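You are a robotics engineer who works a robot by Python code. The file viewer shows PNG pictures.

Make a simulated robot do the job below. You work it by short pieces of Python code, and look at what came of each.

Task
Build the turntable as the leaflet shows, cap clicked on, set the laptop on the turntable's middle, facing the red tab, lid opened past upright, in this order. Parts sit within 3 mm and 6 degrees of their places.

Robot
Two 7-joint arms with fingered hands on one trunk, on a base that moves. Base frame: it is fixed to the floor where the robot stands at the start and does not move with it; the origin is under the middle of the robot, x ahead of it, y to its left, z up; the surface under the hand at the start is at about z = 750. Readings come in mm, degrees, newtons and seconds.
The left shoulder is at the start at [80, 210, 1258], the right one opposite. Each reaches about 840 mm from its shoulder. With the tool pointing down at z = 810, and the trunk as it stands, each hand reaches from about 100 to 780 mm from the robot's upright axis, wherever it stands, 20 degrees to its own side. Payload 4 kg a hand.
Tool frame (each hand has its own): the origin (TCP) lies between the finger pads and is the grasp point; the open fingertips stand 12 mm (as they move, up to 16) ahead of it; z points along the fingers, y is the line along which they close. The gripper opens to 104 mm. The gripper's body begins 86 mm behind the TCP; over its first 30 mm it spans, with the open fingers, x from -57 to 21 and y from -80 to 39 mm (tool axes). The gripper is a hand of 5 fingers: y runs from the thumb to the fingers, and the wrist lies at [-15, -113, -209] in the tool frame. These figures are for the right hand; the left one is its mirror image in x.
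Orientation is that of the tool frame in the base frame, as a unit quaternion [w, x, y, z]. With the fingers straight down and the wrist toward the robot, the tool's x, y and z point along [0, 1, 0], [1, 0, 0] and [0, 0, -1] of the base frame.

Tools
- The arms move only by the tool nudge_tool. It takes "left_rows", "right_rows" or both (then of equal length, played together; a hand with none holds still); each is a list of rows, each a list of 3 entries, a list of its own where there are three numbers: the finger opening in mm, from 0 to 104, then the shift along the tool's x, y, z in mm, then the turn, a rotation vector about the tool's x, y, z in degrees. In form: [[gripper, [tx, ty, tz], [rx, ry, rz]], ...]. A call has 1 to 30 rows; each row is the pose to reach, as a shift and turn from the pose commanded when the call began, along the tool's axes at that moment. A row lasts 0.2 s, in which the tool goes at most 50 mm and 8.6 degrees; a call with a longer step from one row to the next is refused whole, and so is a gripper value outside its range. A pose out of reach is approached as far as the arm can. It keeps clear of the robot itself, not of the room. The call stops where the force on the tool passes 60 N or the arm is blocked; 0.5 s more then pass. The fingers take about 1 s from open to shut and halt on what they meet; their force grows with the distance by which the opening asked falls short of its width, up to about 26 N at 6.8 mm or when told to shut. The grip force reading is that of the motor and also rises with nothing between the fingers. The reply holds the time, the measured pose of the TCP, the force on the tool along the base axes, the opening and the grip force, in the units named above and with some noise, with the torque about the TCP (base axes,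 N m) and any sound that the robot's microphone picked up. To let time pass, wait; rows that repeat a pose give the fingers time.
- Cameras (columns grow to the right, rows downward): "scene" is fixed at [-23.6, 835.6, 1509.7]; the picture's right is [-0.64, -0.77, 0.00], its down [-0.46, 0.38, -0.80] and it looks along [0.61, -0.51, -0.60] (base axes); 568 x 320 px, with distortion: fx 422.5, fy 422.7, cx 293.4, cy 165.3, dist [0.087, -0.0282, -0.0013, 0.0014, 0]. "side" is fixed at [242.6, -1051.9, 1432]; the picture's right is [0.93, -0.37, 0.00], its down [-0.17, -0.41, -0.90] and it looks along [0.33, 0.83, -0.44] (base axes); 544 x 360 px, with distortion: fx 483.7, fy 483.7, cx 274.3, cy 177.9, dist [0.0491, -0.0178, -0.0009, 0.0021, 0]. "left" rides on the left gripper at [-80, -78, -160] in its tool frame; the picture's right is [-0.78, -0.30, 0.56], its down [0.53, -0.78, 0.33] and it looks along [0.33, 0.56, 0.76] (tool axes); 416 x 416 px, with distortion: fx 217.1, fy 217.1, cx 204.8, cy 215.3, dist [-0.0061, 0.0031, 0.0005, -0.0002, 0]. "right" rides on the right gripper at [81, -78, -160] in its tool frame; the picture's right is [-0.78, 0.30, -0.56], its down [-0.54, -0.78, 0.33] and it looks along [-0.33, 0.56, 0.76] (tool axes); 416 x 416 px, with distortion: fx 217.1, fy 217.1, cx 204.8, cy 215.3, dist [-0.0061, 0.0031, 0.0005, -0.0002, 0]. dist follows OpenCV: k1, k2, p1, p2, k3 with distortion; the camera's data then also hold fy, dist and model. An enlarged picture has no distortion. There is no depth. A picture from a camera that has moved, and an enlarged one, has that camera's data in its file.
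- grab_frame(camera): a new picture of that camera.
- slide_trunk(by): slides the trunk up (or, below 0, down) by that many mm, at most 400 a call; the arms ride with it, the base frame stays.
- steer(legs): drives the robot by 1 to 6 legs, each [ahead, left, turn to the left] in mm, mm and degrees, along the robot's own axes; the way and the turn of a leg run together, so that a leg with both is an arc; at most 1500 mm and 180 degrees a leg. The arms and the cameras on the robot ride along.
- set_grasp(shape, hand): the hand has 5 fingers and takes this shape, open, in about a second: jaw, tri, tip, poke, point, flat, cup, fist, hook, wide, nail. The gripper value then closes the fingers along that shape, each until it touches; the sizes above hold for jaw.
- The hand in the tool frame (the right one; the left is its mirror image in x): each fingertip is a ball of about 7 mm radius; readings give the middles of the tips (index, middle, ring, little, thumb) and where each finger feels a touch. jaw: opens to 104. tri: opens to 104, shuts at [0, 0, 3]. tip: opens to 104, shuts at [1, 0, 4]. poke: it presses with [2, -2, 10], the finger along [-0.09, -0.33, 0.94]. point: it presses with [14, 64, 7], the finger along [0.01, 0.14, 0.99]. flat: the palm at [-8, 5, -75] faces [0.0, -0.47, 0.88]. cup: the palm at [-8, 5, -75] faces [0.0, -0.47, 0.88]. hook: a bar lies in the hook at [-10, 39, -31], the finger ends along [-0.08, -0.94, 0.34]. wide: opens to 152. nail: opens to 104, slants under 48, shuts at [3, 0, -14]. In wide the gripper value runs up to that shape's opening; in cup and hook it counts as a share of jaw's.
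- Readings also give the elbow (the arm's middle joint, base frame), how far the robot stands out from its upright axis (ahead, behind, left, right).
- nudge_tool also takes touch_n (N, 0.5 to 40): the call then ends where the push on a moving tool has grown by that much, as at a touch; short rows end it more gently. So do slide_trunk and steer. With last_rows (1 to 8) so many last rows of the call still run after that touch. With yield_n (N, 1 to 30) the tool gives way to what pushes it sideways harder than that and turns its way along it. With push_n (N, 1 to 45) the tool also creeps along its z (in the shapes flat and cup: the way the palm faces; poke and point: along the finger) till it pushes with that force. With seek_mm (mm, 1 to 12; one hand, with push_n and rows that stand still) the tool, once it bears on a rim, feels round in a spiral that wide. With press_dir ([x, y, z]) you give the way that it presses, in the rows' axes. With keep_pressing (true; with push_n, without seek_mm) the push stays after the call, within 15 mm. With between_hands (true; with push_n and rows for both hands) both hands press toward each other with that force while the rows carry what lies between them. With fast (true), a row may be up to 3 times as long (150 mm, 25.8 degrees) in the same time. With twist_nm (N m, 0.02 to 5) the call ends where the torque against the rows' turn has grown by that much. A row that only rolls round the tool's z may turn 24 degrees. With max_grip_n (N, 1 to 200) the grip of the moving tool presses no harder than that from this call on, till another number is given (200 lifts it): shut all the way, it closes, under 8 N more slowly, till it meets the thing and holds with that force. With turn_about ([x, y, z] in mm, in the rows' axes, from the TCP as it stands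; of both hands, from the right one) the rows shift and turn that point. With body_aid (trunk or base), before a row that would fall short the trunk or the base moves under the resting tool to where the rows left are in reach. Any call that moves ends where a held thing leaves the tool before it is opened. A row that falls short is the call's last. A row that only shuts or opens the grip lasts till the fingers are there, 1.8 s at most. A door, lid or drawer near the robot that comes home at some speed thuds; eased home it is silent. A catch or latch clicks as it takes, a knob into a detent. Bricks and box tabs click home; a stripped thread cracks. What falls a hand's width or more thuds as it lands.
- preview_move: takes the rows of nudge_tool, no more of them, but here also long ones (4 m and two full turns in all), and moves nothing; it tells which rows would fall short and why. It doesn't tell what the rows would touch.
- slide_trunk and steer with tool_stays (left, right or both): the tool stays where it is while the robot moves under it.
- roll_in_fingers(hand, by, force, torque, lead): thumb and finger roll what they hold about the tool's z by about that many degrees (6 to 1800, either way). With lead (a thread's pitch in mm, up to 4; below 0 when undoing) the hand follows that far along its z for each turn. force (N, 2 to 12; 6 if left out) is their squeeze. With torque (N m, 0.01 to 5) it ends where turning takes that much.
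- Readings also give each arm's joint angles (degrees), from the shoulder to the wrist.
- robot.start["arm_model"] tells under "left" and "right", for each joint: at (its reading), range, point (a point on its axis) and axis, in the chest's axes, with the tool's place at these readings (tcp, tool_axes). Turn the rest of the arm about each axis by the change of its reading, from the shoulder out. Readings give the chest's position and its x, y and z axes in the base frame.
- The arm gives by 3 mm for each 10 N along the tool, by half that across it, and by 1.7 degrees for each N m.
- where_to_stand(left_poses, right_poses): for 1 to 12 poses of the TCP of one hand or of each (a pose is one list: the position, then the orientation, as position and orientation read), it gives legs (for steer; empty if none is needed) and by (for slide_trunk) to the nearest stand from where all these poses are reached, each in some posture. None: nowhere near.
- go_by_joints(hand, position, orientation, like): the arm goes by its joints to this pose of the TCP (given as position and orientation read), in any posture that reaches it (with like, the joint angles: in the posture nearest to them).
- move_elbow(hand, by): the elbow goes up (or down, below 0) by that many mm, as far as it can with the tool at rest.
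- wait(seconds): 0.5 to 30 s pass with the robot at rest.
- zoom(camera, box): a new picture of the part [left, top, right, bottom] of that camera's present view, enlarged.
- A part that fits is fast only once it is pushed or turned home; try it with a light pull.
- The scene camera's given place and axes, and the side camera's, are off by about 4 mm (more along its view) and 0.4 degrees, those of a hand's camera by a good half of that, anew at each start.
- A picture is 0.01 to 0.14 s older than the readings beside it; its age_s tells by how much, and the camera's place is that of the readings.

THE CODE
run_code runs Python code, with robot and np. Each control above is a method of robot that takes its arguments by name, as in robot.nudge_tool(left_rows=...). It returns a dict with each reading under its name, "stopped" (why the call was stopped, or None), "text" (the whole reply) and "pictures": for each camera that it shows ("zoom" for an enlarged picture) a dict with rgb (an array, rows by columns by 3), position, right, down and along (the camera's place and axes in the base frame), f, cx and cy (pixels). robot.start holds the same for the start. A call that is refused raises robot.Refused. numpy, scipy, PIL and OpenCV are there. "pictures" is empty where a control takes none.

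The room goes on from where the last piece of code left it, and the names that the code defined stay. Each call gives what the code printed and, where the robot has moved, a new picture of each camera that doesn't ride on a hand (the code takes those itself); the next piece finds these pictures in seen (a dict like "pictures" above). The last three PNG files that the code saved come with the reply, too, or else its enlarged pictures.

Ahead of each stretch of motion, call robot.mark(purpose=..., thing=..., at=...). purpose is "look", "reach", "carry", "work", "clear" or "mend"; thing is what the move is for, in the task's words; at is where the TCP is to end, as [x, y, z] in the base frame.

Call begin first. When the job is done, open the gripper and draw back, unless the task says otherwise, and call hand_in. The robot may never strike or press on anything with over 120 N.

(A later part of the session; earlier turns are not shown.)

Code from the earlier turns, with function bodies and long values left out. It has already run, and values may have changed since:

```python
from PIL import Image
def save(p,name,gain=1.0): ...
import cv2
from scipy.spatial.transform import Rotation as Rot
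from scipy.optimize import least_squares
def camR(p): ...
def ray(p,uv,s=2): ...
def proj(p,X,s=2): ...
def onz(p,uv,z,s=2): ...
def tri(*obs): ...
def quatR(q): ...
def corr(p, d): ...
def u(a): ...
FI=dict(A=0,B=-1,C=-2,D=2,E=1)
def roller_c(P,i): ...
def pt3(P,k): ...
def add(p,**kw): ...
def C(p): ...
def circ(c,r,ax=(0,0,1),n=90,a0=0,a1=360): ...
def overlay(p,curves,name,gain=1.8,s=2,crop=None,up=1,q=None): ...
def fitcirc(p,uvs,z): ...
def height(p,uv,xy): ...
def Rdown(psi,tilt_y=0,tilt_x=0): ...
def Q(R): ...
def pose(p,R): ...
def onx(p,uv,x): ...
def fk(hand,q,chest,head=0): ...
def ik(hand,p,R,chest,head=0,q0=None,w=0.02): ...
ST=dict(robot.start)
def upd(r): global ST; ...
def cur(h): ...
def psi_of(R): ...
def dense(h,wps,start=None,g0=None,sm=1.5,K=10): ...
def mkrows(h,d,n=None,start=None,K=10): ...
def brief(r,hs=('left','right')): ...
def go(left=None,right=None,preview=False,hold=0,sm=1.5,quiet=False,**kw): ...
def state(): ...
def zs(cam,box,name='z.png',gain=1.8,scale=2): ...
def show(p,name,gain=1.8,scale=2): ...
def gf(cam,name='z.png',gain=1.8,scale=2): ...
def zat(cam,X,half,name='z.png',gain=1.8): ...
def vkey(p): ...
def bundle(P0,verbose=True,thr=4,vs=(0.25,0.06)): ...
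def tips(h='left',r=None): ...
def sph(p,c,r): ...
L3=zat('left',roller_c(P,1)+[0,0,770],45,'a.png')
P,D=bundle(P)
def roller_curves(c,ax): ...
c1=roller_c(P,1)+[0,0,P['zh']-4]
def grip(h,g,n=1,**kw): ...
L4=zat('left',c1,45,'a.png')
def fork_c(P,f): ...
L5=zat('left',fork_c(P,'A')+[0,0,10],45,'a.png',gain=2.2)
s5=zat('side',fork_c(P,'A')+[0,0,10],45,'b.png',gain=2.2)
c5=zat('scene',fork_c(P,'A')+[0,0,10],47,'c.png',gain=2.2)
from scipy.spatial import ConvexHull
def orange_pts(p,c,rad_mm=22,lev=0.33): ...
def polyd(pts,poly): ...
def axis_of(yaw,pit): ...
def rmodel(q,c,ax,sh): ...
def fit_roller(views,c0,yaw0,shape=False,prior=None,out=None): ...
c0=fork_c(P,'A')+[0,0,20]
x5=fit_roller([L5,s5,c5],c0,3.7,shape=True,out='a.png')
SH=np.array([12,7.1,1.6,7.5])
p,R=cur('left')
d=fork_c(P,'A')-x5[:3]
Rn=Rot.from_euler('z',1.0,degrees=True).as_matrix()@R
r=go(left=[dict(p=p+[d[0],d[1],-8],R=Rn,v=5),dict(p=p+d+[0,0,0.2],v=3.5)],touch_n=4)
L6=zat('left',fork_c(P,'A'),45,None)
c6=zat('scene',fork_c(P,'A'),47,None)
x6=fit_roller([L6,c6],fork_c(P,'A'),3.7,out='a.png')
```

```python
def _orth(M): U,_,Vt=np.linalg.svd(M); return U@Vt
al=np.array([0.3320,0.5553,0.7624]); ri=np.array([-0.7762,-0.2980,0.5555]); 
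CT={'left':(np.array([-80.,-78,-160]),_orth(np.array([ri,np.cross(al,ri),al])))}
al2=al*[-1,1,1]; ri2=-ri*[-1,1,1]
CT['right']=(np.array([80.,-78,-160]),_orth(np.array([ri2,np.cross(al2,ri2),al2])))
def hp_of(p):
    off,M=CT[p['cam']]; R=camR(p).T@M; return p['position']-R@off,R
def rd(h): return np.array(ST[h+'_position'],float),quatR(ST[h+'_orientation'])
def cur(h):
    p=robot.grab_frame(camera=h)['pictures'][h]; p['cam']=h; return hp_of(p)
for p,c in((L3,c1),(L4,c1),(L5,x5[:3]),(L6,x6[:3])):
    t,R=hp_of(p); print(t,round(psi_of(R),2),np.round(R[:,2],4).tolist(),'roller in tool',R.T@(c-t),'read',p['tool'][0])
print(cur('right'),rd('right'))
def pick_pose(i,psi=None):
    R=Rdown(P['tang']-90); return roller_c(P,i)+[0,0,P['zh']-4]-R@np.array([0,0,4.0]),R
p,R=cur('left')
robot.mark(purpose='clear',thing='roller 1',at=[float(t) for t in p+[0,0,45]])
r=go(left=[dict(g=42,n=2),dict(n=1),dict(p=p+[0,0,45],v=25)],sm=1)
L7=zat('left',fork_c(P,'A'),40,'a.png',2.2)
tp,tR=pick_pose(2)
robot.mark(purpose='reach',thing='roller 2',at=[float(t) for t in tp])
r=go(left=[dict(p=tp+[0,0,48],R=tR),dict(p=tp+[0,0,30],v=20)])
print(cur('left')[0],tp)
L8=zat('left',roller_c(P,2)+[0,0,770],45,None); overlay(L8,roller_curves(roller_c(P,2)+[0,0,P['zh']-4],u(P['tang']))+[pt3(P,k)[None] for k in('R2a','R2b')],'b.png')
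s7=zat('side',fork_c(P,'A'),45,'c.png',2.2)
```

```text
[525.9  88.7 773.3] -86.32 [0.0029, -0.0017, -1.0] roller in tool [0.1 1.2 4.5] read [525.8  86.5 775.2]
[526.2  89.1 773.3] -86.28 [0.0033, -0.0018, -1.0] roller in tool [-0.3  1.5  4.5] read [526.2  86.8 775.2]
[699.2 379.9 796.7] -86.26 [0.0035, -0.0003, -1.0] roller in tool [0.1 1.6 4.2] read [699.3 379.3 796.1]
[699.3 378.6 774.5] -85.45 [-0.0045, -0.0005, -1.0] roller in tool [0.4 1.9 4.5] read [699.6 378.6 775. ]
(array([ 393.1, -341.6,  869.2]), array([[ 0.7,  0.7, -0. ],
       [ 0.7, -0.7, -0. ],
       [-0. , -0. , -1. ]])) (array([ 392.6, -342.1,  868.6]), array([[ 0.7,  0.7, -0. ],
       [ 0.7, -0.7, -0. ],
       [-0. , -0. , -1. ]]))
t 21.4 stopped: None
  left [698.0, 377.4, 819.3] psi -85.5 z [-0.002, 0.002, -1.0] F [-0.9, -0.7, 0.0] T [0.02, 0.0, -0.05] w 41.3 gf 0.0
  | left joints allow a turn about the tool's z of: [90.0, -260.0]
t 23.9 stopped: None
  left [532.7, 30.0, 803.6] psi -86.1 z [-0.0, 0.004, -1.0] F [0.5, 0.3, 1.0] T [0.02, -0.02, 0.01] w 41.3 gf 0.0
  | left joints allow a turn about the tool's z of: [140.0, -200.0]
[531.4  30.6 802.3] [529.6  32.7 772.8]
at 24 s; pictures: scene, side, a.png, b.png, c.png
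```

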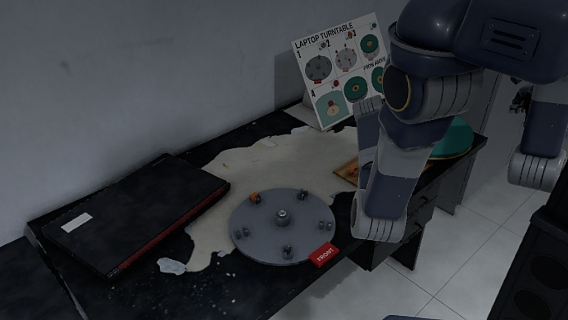

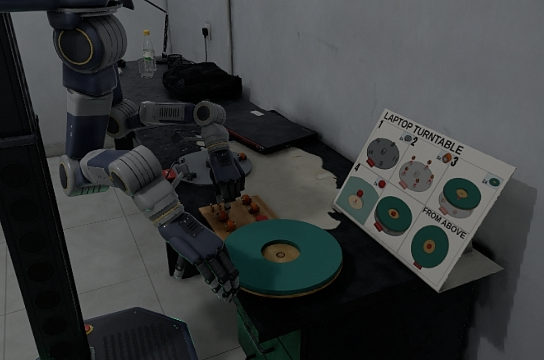

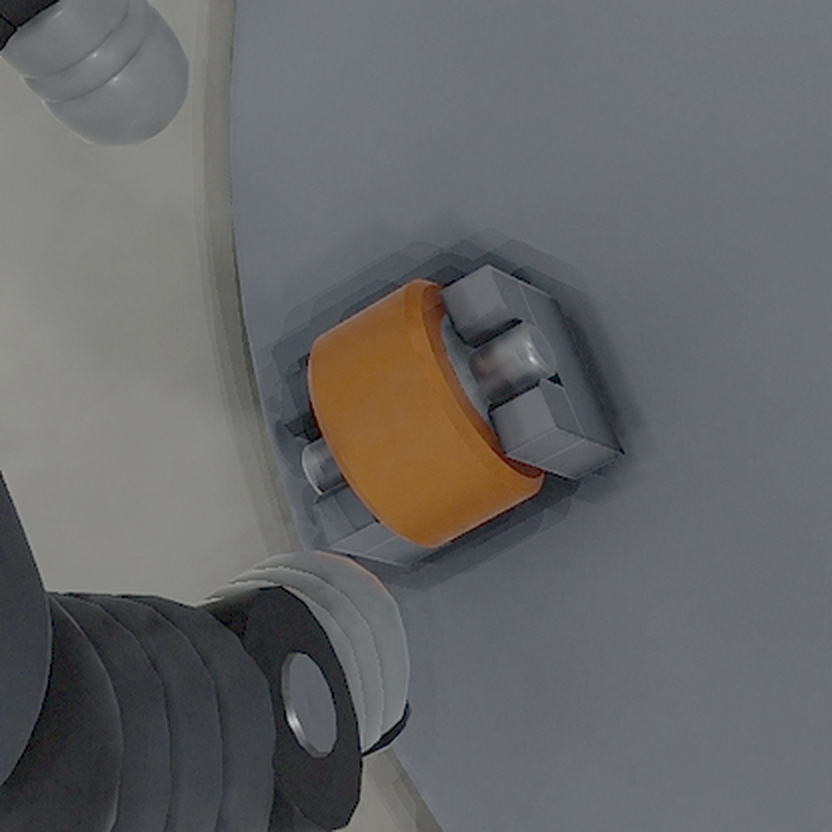

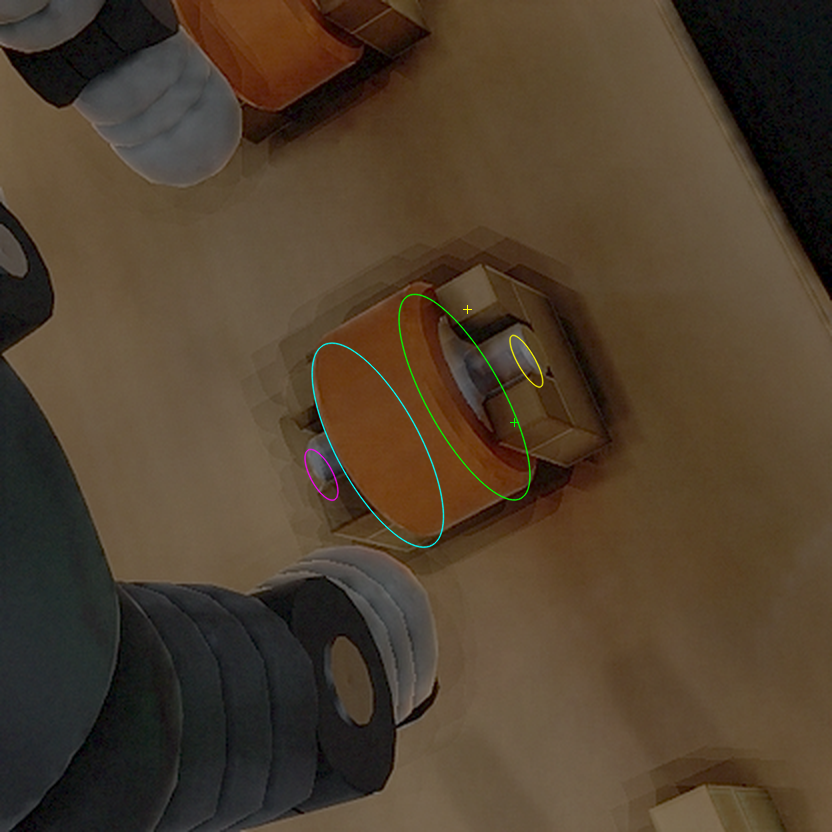

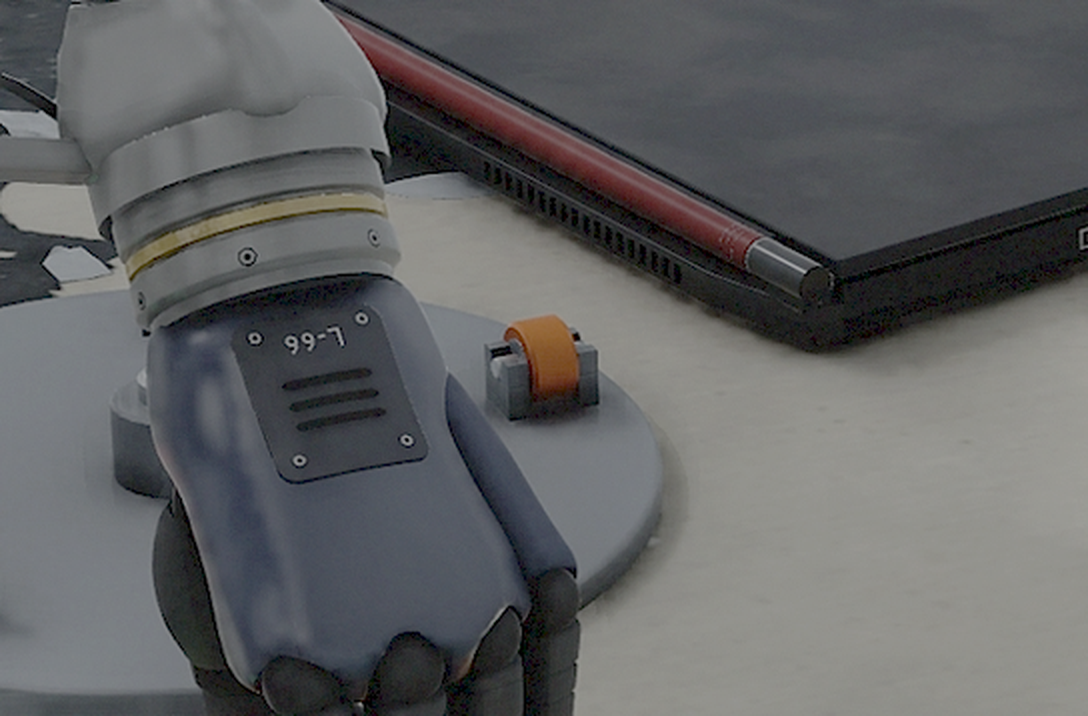

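```python
_cur=cur
def shift_from(p,**pk):
    ds=[]
    for k,uv in pk.items():
        X=pt3(P,k.replace('p_','+').replace('m_','-')); ds.append(onz(C(p),uv,X[2])-X)
    print('shifts',np.round(ds,2).tolist()); return np.mean(ds,0)
def pick_and_carry(i,f,d):
    tp,tR=pick_pose(i); tp=tp+d+tR@[0,-0.8,0]
    robot.mark(purpose='reach',thing='roller %d'%i,at=[float(t) for t in tp])
    go(left=[dict(p=tp,R=tR,v=14)],sm=1)
    r=grip('left',0,max_grip_n=12)
    if not 18<r['left_gripper_width']<26: print('bad grip'); return None
    p,R=cur('left'); Rf=Rdown(P['ang']+72*FI[f]+{'A':-90,'B':90,'C':90,'D':-90,'E':-90}[f]); tgt=fork_c(P,f)-Rf@[0,1,4.3]
    print('psi target',psi_of(Rf))
    robot.mark(purpose='carry',thing='roller %d'%i,at=[float(t) for t in tgt])
    go(left=[dict(p=p+[0,0,48],v=25),dict(p=tgt+[0,0,48],R=Rf),dict(p=tgt+[0,0,20],v=20)],hold=0)
    return tgt
d=shift_from(L8,R2a=(515,407),R2b=(466,293))
tgt=pick_and_carry(2,'E',d)
def look_fork(f):
    c=fork_c(P,f)
    Lh=zat('left',c+[0,0,10],45,None); sh=zat('side',c+[0,0,10],45,None); ch=zat('scene',c+[0,0,10],47,None)
    t,R=hp_of(Lh); c0=t+R@[0,1,4.3]
    x=fit_roller([Lh],c0,psi_of(R)+90,prior=lambda c:np.array([(R.T@(c-t))[2]-4.3]*12)*0.3)
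    ax=axis_of(x[3],x[4]); print('in tool',R.T@(x[:3]-t),'fork',c,'diff',c-x[:3],'yaw err',(x[3]-(P['ang']+72*FI[f])+90)%180-90)
    ks=['F'+f+a+b for a in 'io' for b in '+-']
    cs=[pt3(P,k)[None] for k in ks]+roller_curves(x[:3],ax)
    print(dict(zip(ks,np.round(proj(C(Lh),[pt3(P,k) for k in ks])).tolist())))
    overlay(Lh,cs,'a.png',2.2)
    overlay(sh,cs,'b.png',2.2,crop=(394,208,694,508),up=2); overlay(ch,cs,'c.png',2.2,crop=(418,170,718,470),up=2)
    Image.fromarray(np.hstack([np.array(Image.open('b.png')),np.array(Image.open('c.png'))])).save('b.png'); os.remove('c.png')
    return Lh,sh,ch,x
import os
Lh,sh,ch,x=look_fork('E')
```

```text
shifts [[-0.66, -1.36, 0.0], [-0.5, -1.63, 0.0]]
t 25.1 stopped: None
  left [530.8, 32.5, 774.1] psi -86.6 z [-0.002, 0.004, -1.0] F [-0.7, 0.2, 0.6] T [0.02, 0.01, -0.02] w 41.3 gf 0.1
  | left joints allow a turn about the tool's z of: [140.0, -200.0]
t 27.0 stopped: None
  left [530.5, 32.8, 774.2] psi -86.6 z [-0.002, 0.004, -1.0] F [0.5, 2.5, -0.8] T [-0.03, 0.02, 0.01] w 19.3 gf 12.3
  | left_mean force: [-0.13, 0.49, -0.04]
  | left_touch: [[0.6, 12.6, 2.6], -, -, -, [1.1, -10.6, 2.8]]
  | right_mean force: [-0.1, 0.12, -0.08]
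  | left joints allow a turn about the tool's z of: [140.0, -200.0]
[[-0.7, 16.7, 4.6], [8.8, -3.7, -52.9], [26.1, -7.4, -61.5], [36.5, -8.3, -66.9], [-0.1, -16.0, 3.2]]
psi target -14.283862250654764
t 30.5 stopped: None
  left [619.2, 474.3, 794.6] psi -14.5 z [0.003, -0.0, -1.0] F [0.1, 0.0, 0.0] T [0.01, 0.01, -0.04] w 20.6 gf 12.4
  | left_touch: [[-1.8, 13.0, 3.4], -, -, -, [-0.3, -10.0, 2.0]]
  | left joints allow a turn about the tool's z of: [170.0, -220.0]
roller [621.54, 475.18, 790.64, 74.14, -1.39] inliers 0.72
in tool [-0.4  2.6  3.3] fork [618.3 475.3 770.2] diff [ -3.3   0.1 -20.4] yaw err -1.5810828502267213
{'FEi+': [557.0, 441.0], 'FEi-': [510.0, 326.0], 'FEo+': [389.0, 536.0], 'FEo-': [350.0, 422.0]}
at 31 s; pictures: scene, side, a.png, b.png
```

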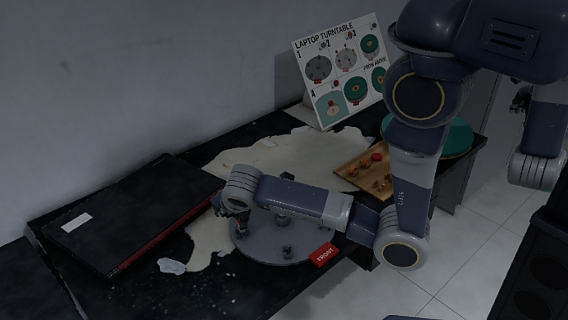

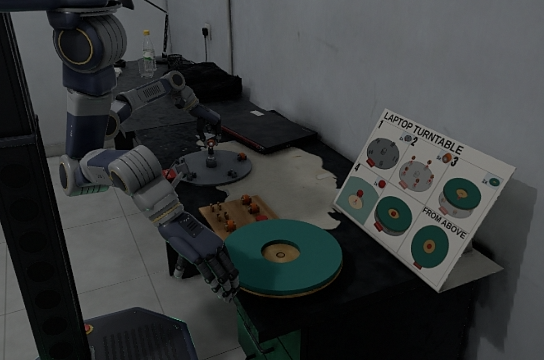

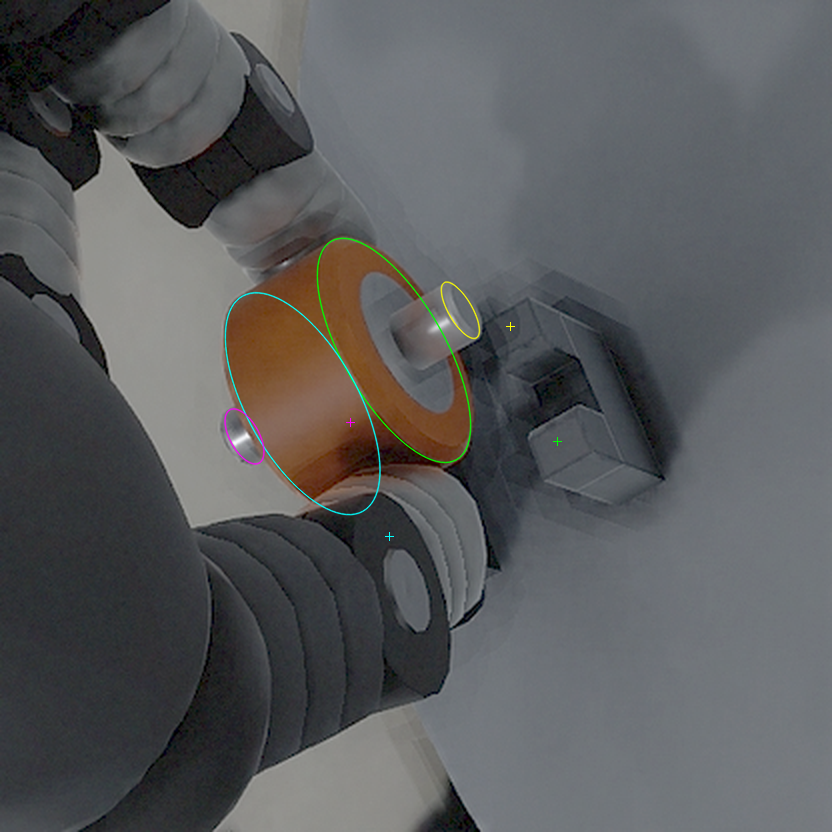

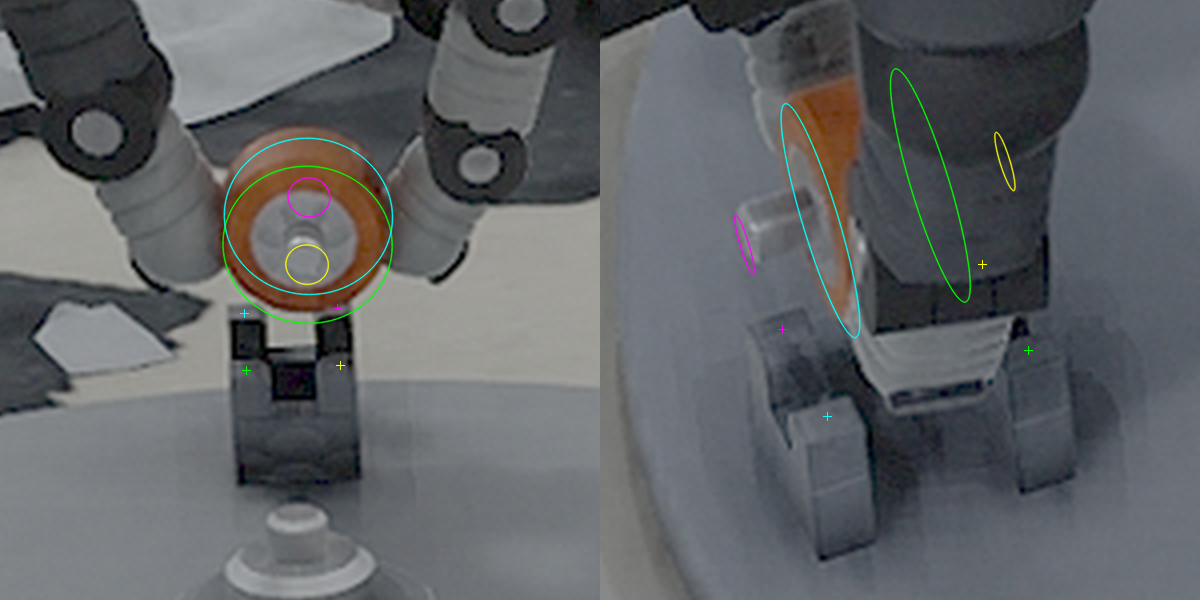

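```python
d=shift_from(Lh,FEip_=(560,442),FEim_=(518,327))
x=fit_roller([Lh,sh,ch],x[:3]+[0,0,1],x[3],out='a.png'); os.remove('t.png')
print(fork_c(P,'E')-x[:3])
x2=fit_roller([sh,ch],x[:3],x[3]); print(fork_c(P,'E')-x2[:3])
```

```text
shifts [[-0.3, -0.15, 0.0], [-0.72, -0.59, 0.0]]
roller [620.47, 474.55, 792.51, 75.07, -0.63] inliers 0.52
[ -2.2   0.8 -22.3]
roller [620.68, 474.06, 792.47, 75.44, -3.26] inliers 0.42
[ -2.4   1.3 -22.3]
at 31 s; pictures: a.png
```

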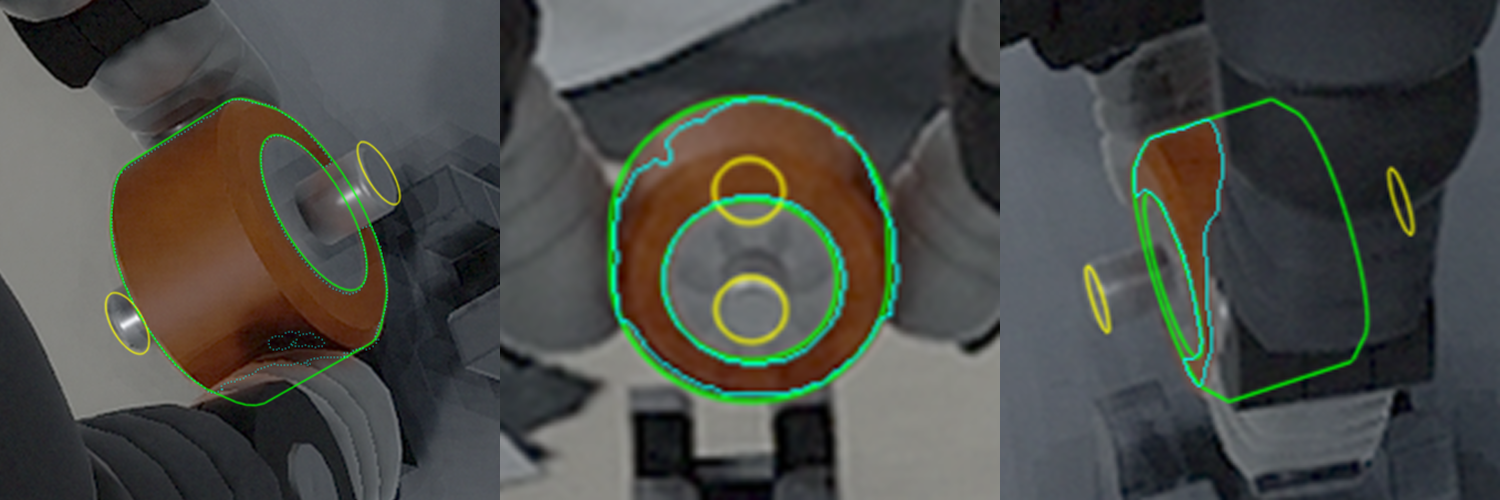

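```python
def insert(i,f,d,dyaw=0):
    p,R=cur('left'); Rn=Rot.from_euler('z',dyaw,degrees=True).as_matrix()@R
    robot.mark(purpose='carry',thing='roller %d'%i,at=[float(t) for t in p+d])
    r=go(left=[dict(p=p+[d[0],d[1],-3],R=Rn,v=4.5),dict(p=p+d,v=4)],touch_n=4)
    c=fork_c(P,f)
    L=zat('left',c,40,'a.png',2.2); s=zat('side',c,45,None); k=zat('scene',c,47,None)
    cs=roller_curves(c,u(P['ang']+72*FI[f]))
    overlay(s,cs,'b.png',2.2,crop=(394,208,694,508),up=2); overlay(k,cs,'c.png',2.2,crop=(418,170,718,470),up=2)
    Image.fromarray(np.hstack([np.array(Image.open('b.png')),np.array(Image.open('c.png'))])).save('b.png'); os.remove('c.png')
    return r
r=insert(2,'E',np.array([-2.3,0.8,-22.3]),0.6)
```

```text
t 32.4 stopped: None
  left [616.5, 475.5, 774.4] psi -13.6 z [0.0, 0.0, -1.0] F [0.2, 2.4, 1.9] T [0.0, 0.0, 0.03] w 20.7 gf 12.0
  | left_touch: [[-1.5, 13.4, 3.0], -, -, -, [0.2, -10.3, 2.3]]
  | left joints allow a turn about the tool's z of: [150.0, -210.0]
at 32 s; pictures: scene, side, a.png, b.png
```

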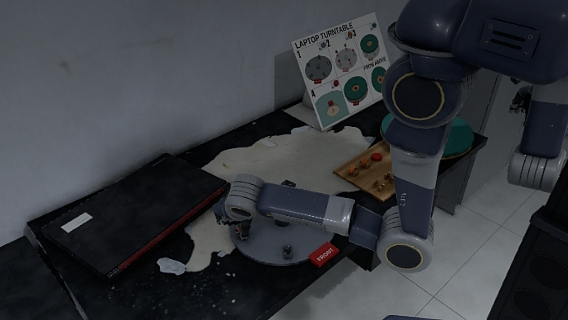

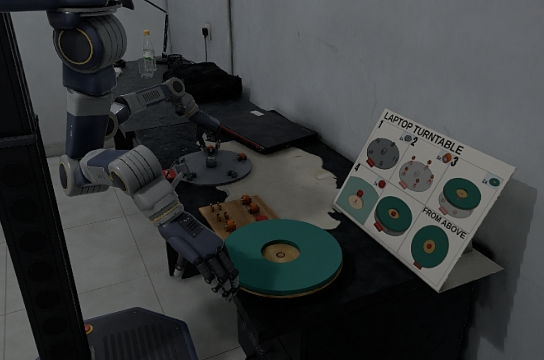

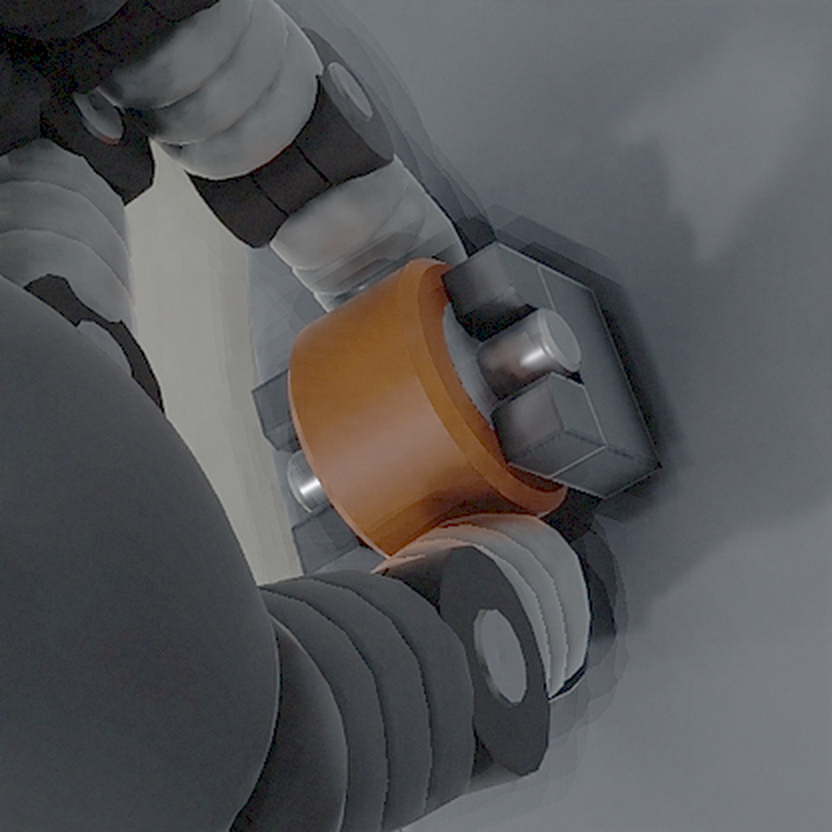

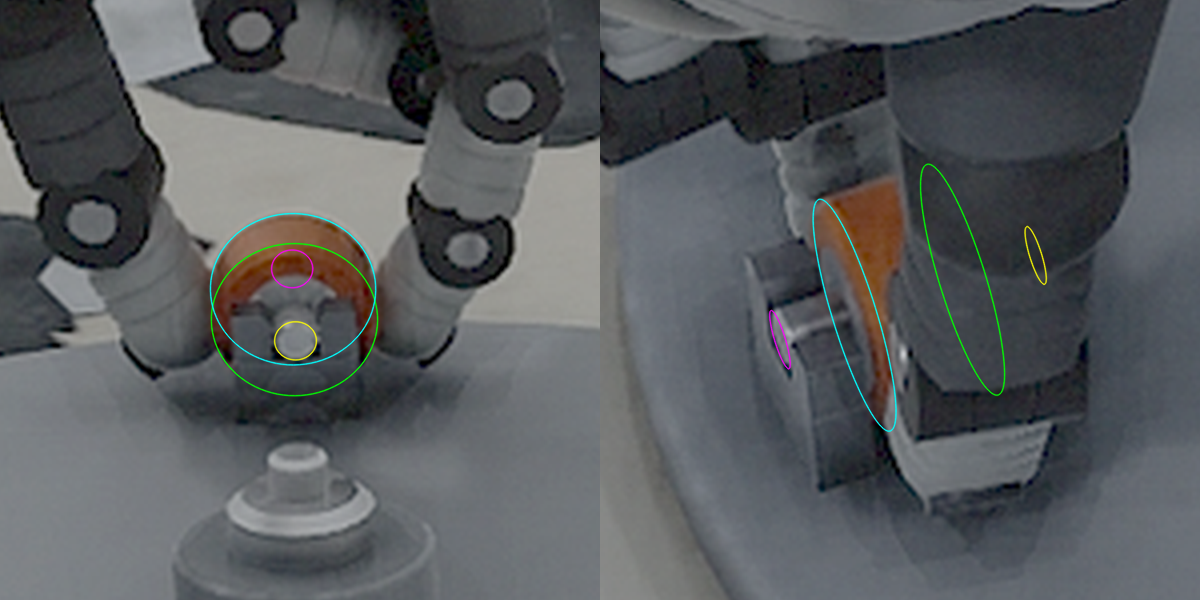

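```python
def release_and_next(i,j):
    p,R=cur('left')
    robot.mark(purpose='clear',thing='roller %d'%i,at=[float(t) for t in p+[0,0,30]])
    go(left=[dict(g=42,n=2),dict(n=1)],sm=0,quiet=True)
    tp,tR=pick_pose(j)
    robot.mark(purpose='reach',thing='roller %d'%j,at=[float(t) for t in tp])
    go(left=[dict(p=p+[0,0,50],v=25),dict(p=tp+[0,0,50],R=tR),dict(p=tp+[0,0,30],v=20)])
    print(cur('left')[0],tp, ST['left_elbow'],ST['left_joint angles'])
    L=zat('left',roller_c(P,j)+[0,0,770],45,None); ks=['R%da'%j,'R%db'%j]
    overlay(L,[pt3(P,k)[None] for k in ks],'a.png',2.2); print(proj(C(L),[pt3(P,k) for k in ks]))
    return L
L=release_and_next(2,3)
s7=zat('scene',[590,370,770],60,'b.png',2.0)
```

```text
t 37.7 stopped: None
  left [530.2, -23.4, 805.0] psi -86.8 z [-0.008, -0.0, -1.0] F [-0.4, 0.7, -0.8] T [0.01, 0.01, -0.01] w 42.9 gf 0.1
  | left joints allow a turn about the tool's z of: [90.0, -170.0]
[530.5 -21.7 803.9] [533.2 -22.1 772.8] [362.2, 331.7, 973.6] [-23.3, 21.7, -30.5, 75.3, 33.1, -64.0, -38.1]
[[511.5 418.9]
 [465.8 308.8]]
at 38 s; pictures: scene, side, a.png, b.png
```

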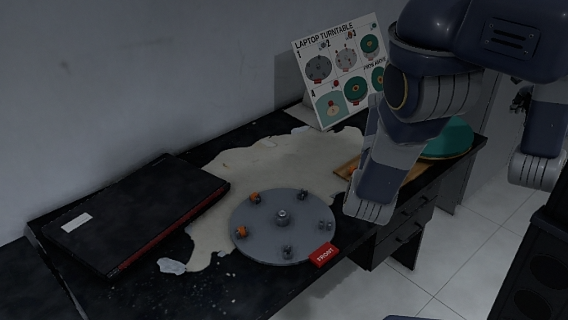

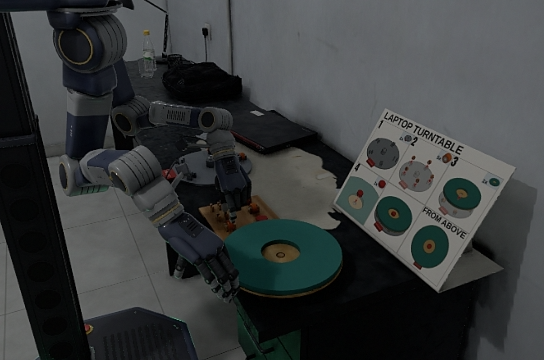

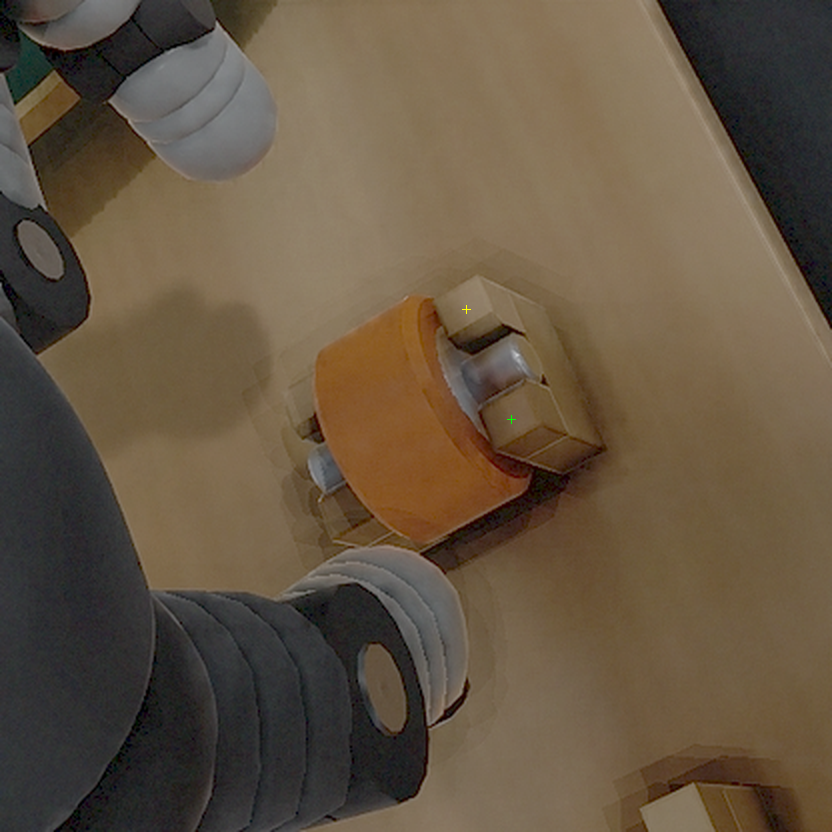

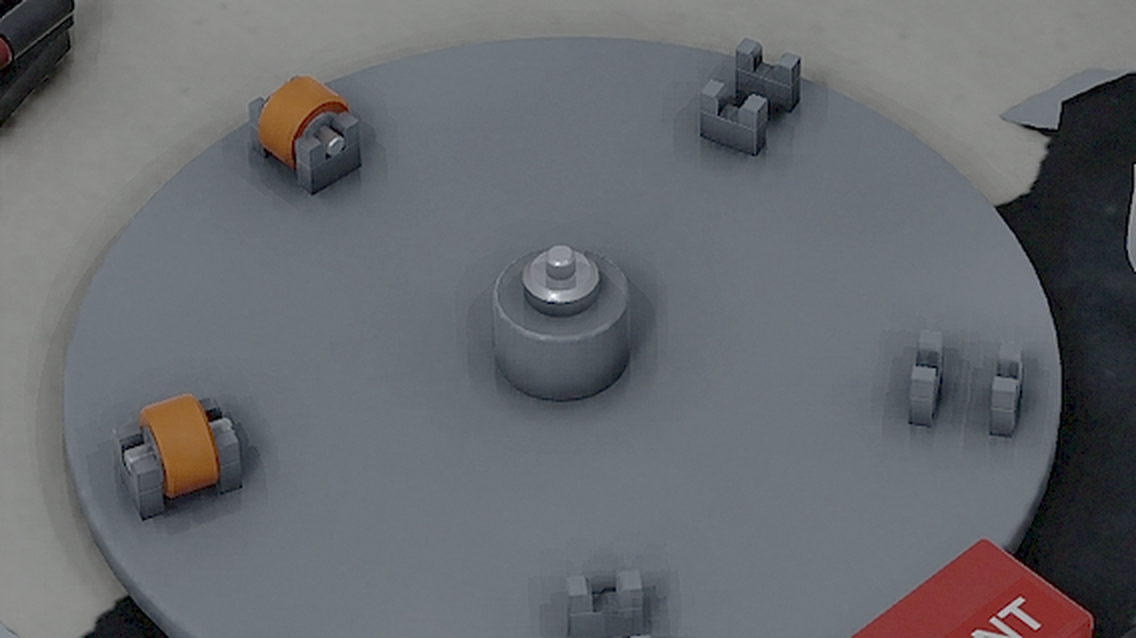

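```python
d=shift_from(L,R3a=(512,417),R3b=(465,305))
tgt=fork_c(P,'D')+[0,0,4]
r=go(left=[dict(p=tgt+[0,0,48],R=Rdown(-122.3)),dict(p=tgt,v=20)],preview=True)
print(ik('left',tgt,Rdown(-122.3),np.array(ST['chest position']),0.3,ST['left_joint angles']))
```

```text
shifts [[-0.13, -0.16, 0.0], [-0.05, -0.43, 0.0]]
14 rows
every row is in reach
left fingertips at the last pose, as now bent (base frame): [[486.0, 403.0, 770.0], [511.0, 425.0, 823.0], [526.0, 419.0, 830.0], [536.0, 414.0, 837.0], [517.0, 451.0, 772.0]]
(array([  75.1,   21.1,  -65.7,   78.6,   47. , -113. , -129. ]), np.float64(0.038280809414280415), array([278.4, 460. , 975.5]))
at 38 s; pictures: scene, side
```

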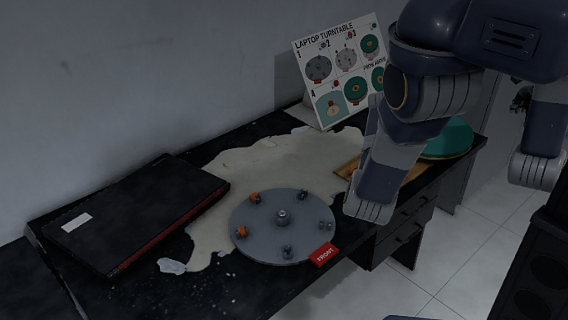

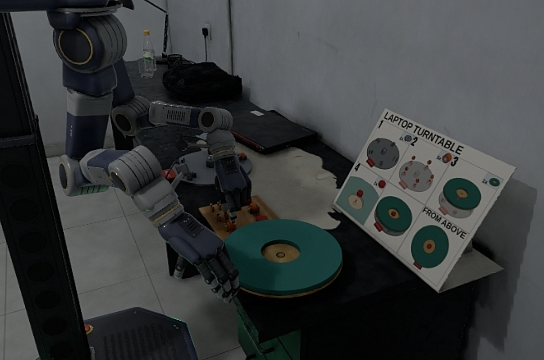

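```python
FPSI={'A':-90,'B':90,'C':90,'D':90,'E':-90}
def pick_and_carry(i,f,d):
    tp,tR=pick_pose(i); tp=tp+d+tR@[0,-0.8,0]
    robot.mark(purpose='reach',thing='roller %d'%i,at=[float(t) for t in tp])
    go(left=[dict(p=tp,R=tR,v=14)],sm=1)
    r=grip('left',0,max_grip_n=12)
    if not 18<r['left_gripper_width']<26: print('bad grip'); return None
    p,R=cur('left'); Rf=Rdown(P['ang']+72*FI[f]+FPSI[f]); tgt=fork_c(P,f)-Rf@[0,1.5,3.5]
    robot.mark(purpose='carry',thing='roller %d'%i,at=[float(t) for t in tgt])
    go(left=[dict(p=p+[0,0,48],v=25),dict(p=tgt+[0,0,48],R=Rf),dict(p=tgt+[0,0,20],v=20)],hold=0)
    return tgt
def look_fork(f):
    c=fork_c(P,f)
    Lh=zat('left',c+[0,0,10],45,None); sh=zat('side',c+[0,0,10],45,None); ch=zat('scene',c+[0,0,10],47,None)
    t,R=hp_of(Lh); c0=t+R@[0,1.5,3.5]
    vs=[Lh]
    for v in(sh,ch):
        try:
            pts,sc=orange_pts(v,c0,16)
            if len(pts)>60: vs.append(v)
        except Exception as e: pass
    print([v['cam'] for v in vs])
    x=fit_roller(vs,c0,psi_of(R)+90,prior=lambda c:np.array([(R.T@(c-t))[2]-3.5]*12)*0.1)
    ax=axis_of(x[3],x[4]); print('in tool',R.T@(x[:3]-t),'fork',c,'diff',c-x[:3],'yaw err',(x[3]-(P['ang']+72*FI[f])+90)%180-90)
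    ks=['F'+f+a+b for a in 'io' for b in '+-']
    cs=[pt3(P,k)[None] for k in ks]+roller_curves(x[:3],ax)
    print(dict(zip(ks,np.round(proj(C(Lh),[pt3(P,k) for k in ks])).tolist())))
    overlay(Lh,cs,'a.png',2.2)
    overlay(sh,cs,'b.png',2.2,crop=(394,208,694,508),up=2); overlay(ch,cs,'c.png',2.2,crop=(418,170,718,470),up=2)
    Image.fromarray(np.hstack([np.array(Image.open('b.png')),np.array(Image.open('c.png'))])).save('b.png'); os.remove('c.png')
    return Lh,sh,ch,x
tgt=pick_and_carry(3,'D',d)
Lh,sh,ch,x=look_fork('D'); print(ST['left_elbow'],ST['left_joint angles'])
```

```text
t 38.9 stopped: None
  left [532.9, -23.5, 772.2] psi -86.7 z [0.002, 0.002, -1.0] F [-0.5, -0.7, -0.1] T [-0.01, 0.0, 0.02] w 42.9 gf 0.0
  | left joints allow a turn about the tool's z of: [80.0, -160.0]
t 40.8 stopped: None
  left [533.4, -23.6, 772.3] psi -86.1 z [0.002, 0.002, -1.0] F [0.9, -1.5, 0.8] T [0.0, 0.01, 0.01] w 19.0 gf 11.8
  | left_mean force: [-0.07, -0.5, 0.07]
  | left_touch: [[-0.9, 11.7, 4.7], -, -, -, [-0.9, -12.1, 1.7]]
  | right_mean force: [0.05, -0.2, 0.07]
  | left joints allow a turn about the tool's z of: [80.0, -160.0]
[[-0.8, 15.9, 4.6], [9.3, -3.0, -52.1], [25.1, -7.1, -60.7], [35.0, -8.1, -65.9], [0.2, -17.2, 3.4]]
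t 46.1 stopped: None
  left [502.7, 428.3, 794.8] psi -122.4 z [0.002, -0.001, -1.0] F [0.5, 0.2, 0.0] T [0.0, 0.05, 0.0] w 18.7 gf 11.5
  | left_touch: [[0.1, 10.6, 2.9], -, -, -, [-0.6, -12.3, 1.5]]
  | left joints allow a turn about the tool's z of: [140.0, -180.0]
['left', 'side', 'scene']
roller [501.4, 429.8, 792.39, -31.68, -0.64] inliers 0.39
in tool [-0.7 -0.2  1. ] fork [500.2 428.3 770.2] diff [ -1.2  -1.5 -22.2] yaw err 0.6006495880033924
{'FDi+': [349.0, 419.0], 'FDi-': [388.0, 533.0], 'FDo+': [509.0, 324.0], 'FDo-': [555.0, 438.0]}
[274.7, 509.7, 994.5] [82.0, 30.3, -81.4, 82.9, 61.2, -108.6, -120.6]
at 46 s; pictures: scene, side, a.png, b.png
```

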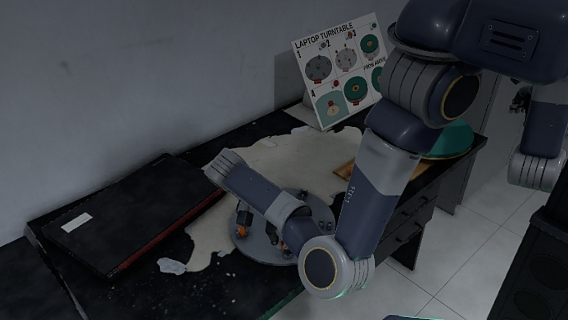

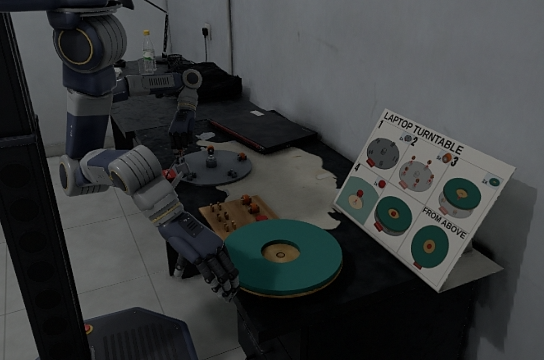

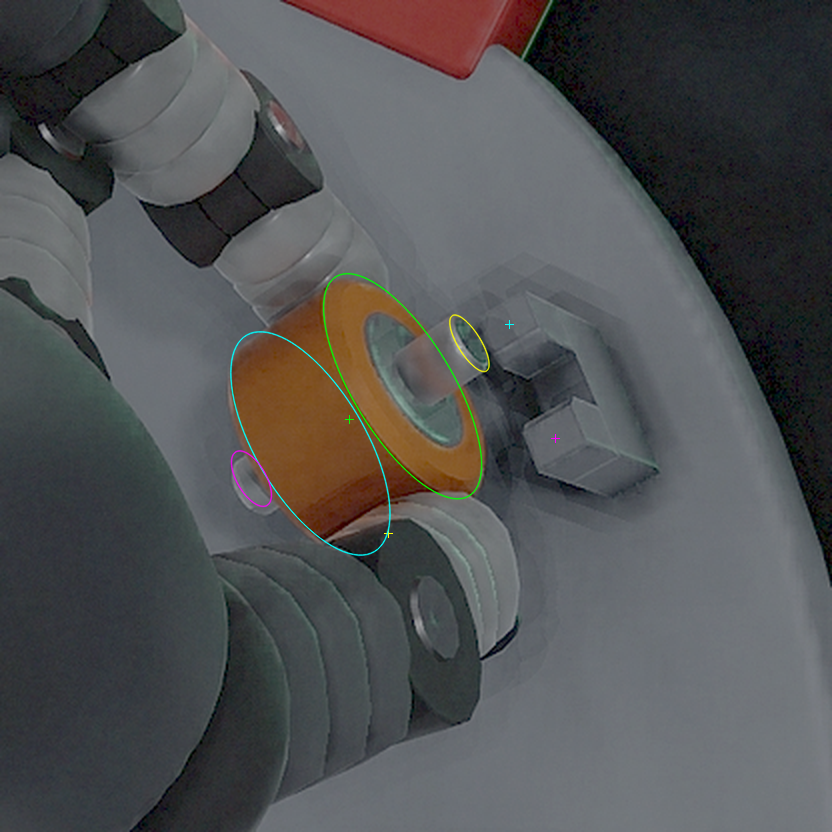

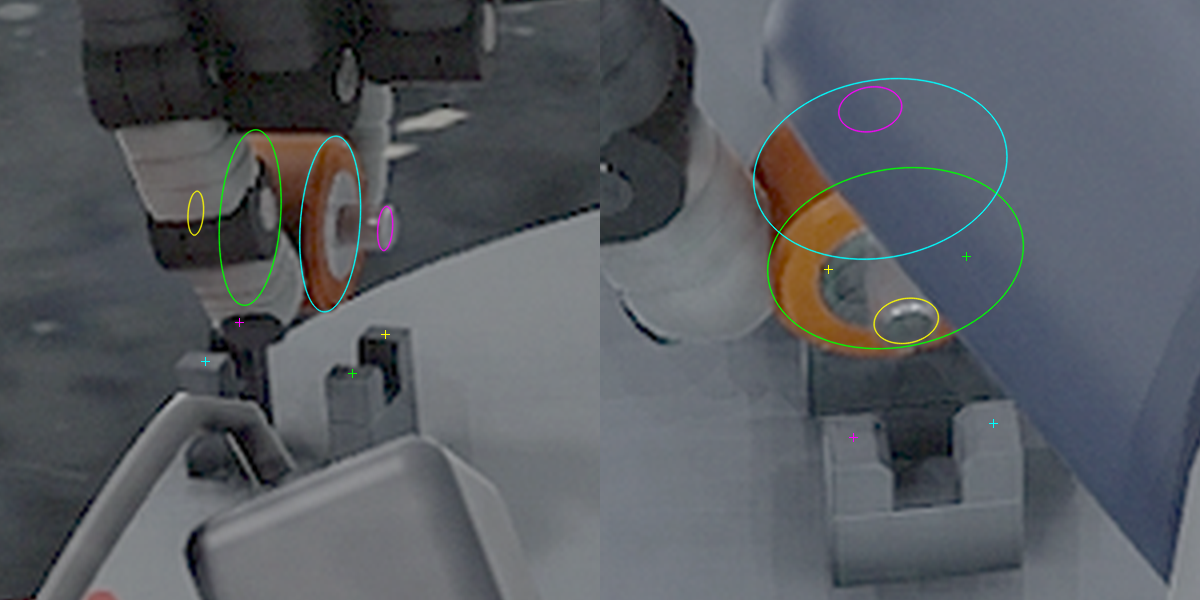

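```python
d=shift_from(Lh,FDop_=(514,322),FDom_=(557,437))
r=insert(3,'D',np.array([-1.4,-1.6,-22.0]),-2.0)
```

```text
shifts [[-0.46, 0.45, 0.0], [-0.19, 0.16, 0.0]]
t 47.6 stopped: stopped in row 5 (left hand): the force on the tool changed by as much as was asked; the commanded pose now lies on the row's line, as far along as the tool got
  left [501.0, 428.4, 787.4] psi -124.4 z [0.001, -0.003, -1.0] F [-0.2, -0.4, 0.0] T [-0.02, 0.0, -0.01] w 17.6 gf 11.9
  | left_touch: [[-1.0, 9.2, 2.0], -, -, -, [0.6, -13.5, 1.9]]
  | left joints allow a turn about the tool's z of: [140.0, -180.0]
  | stopped in row 5 (left hand): the force on the tool changed by as much as was asked; the commanded pose now lies on the row's line, as far along as the tool got
at 48 s; pictures: scene, side, a.png, b.png
```

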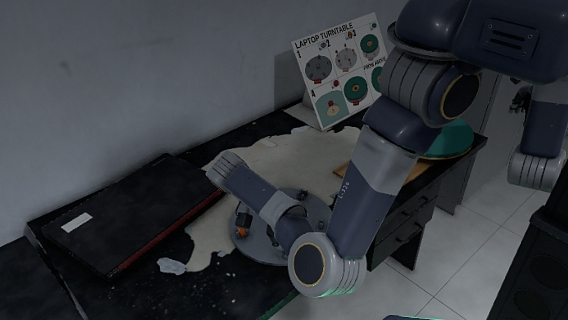

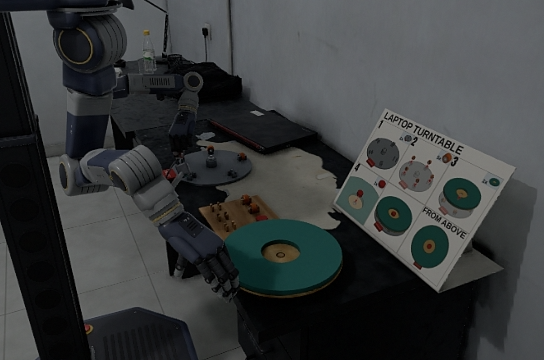

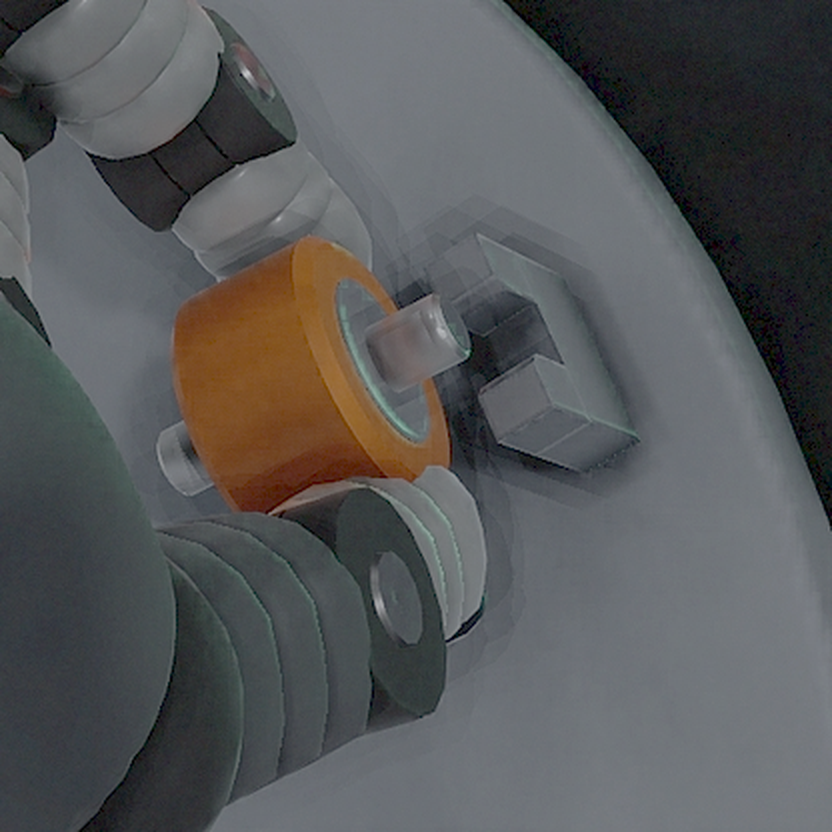

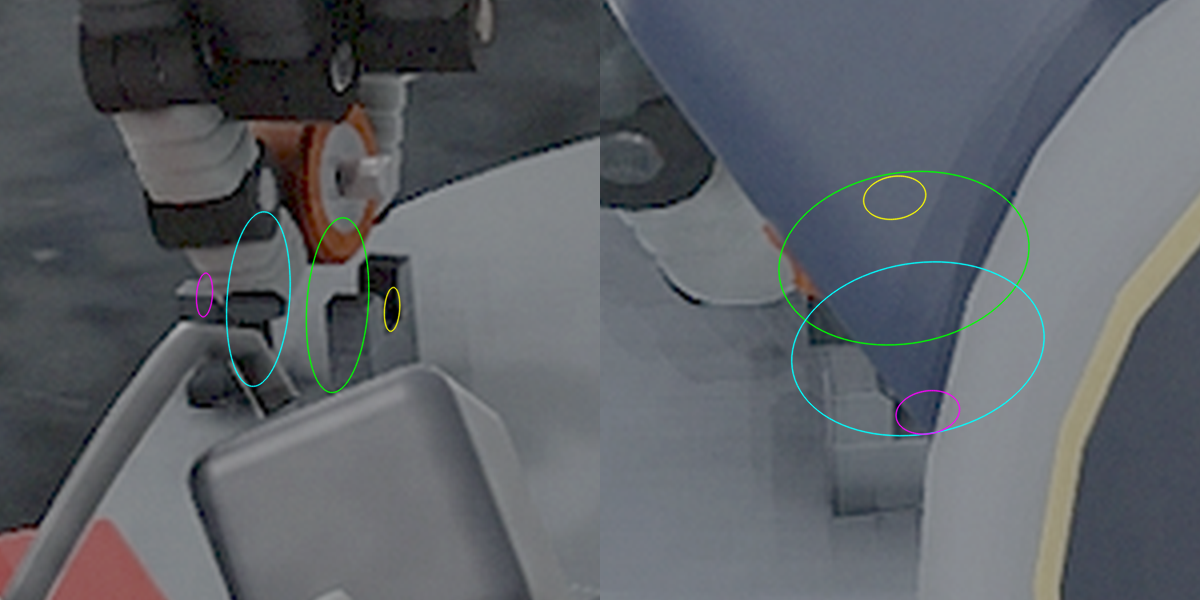

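```python
c=fork_c(P,'D')
Lh=zat('left',c+[0,0,12],40,None); sh=zat('side',c+[0,0,10],45,None)
t,R=hp_of(Lh); c0=t+R@[0,0,0]
x=fit_roller([Lh,sh],c0,-32,out='a.png'); os.remove('t.png')
print(t,psi_of(R),R[:,2],'in tool',R.T@(x[:3]-t),'diff',c-x[:3], ST['left_fingertips'])
ks=['FD'+a+b for a in 'io' for b in '+-']
cs=[pt3(P,k)[None] for k in ks]+roller_curves(x[:3],axis_of(x[3],x[4]))
overlay(Lh,cs,'b.png',2.2); print(proj(C(Lh),[pt3(P,k) for k in ks]))
overlay(sh,cs,'c.png',2.2,crop=(444,258,644,458),up=4)
```

```text
roller [501.72, 427.63, 785.94, -36.33, 4.86] inliers 0.46
[500.5 427.3 786. ] -124.21441431068763 [ 0. -0. -1.] in tool [ 0.8 -1.   0.1] diff [ -1.5   0.7 -15.7] [[-1.0, 13.1, 2.1], [9.3, -3.6, -59.4], [25.2, -5.8, -66.1], [37.0, -6.5, -70.5], [0.1, -15.3, 2.8]]
[[345.  423.6]
 [392.9 553.7]
 [526.6 306. ]
 [583.2 436.1]]
at 48 s; pictures: a.png, b.png, c.png
```

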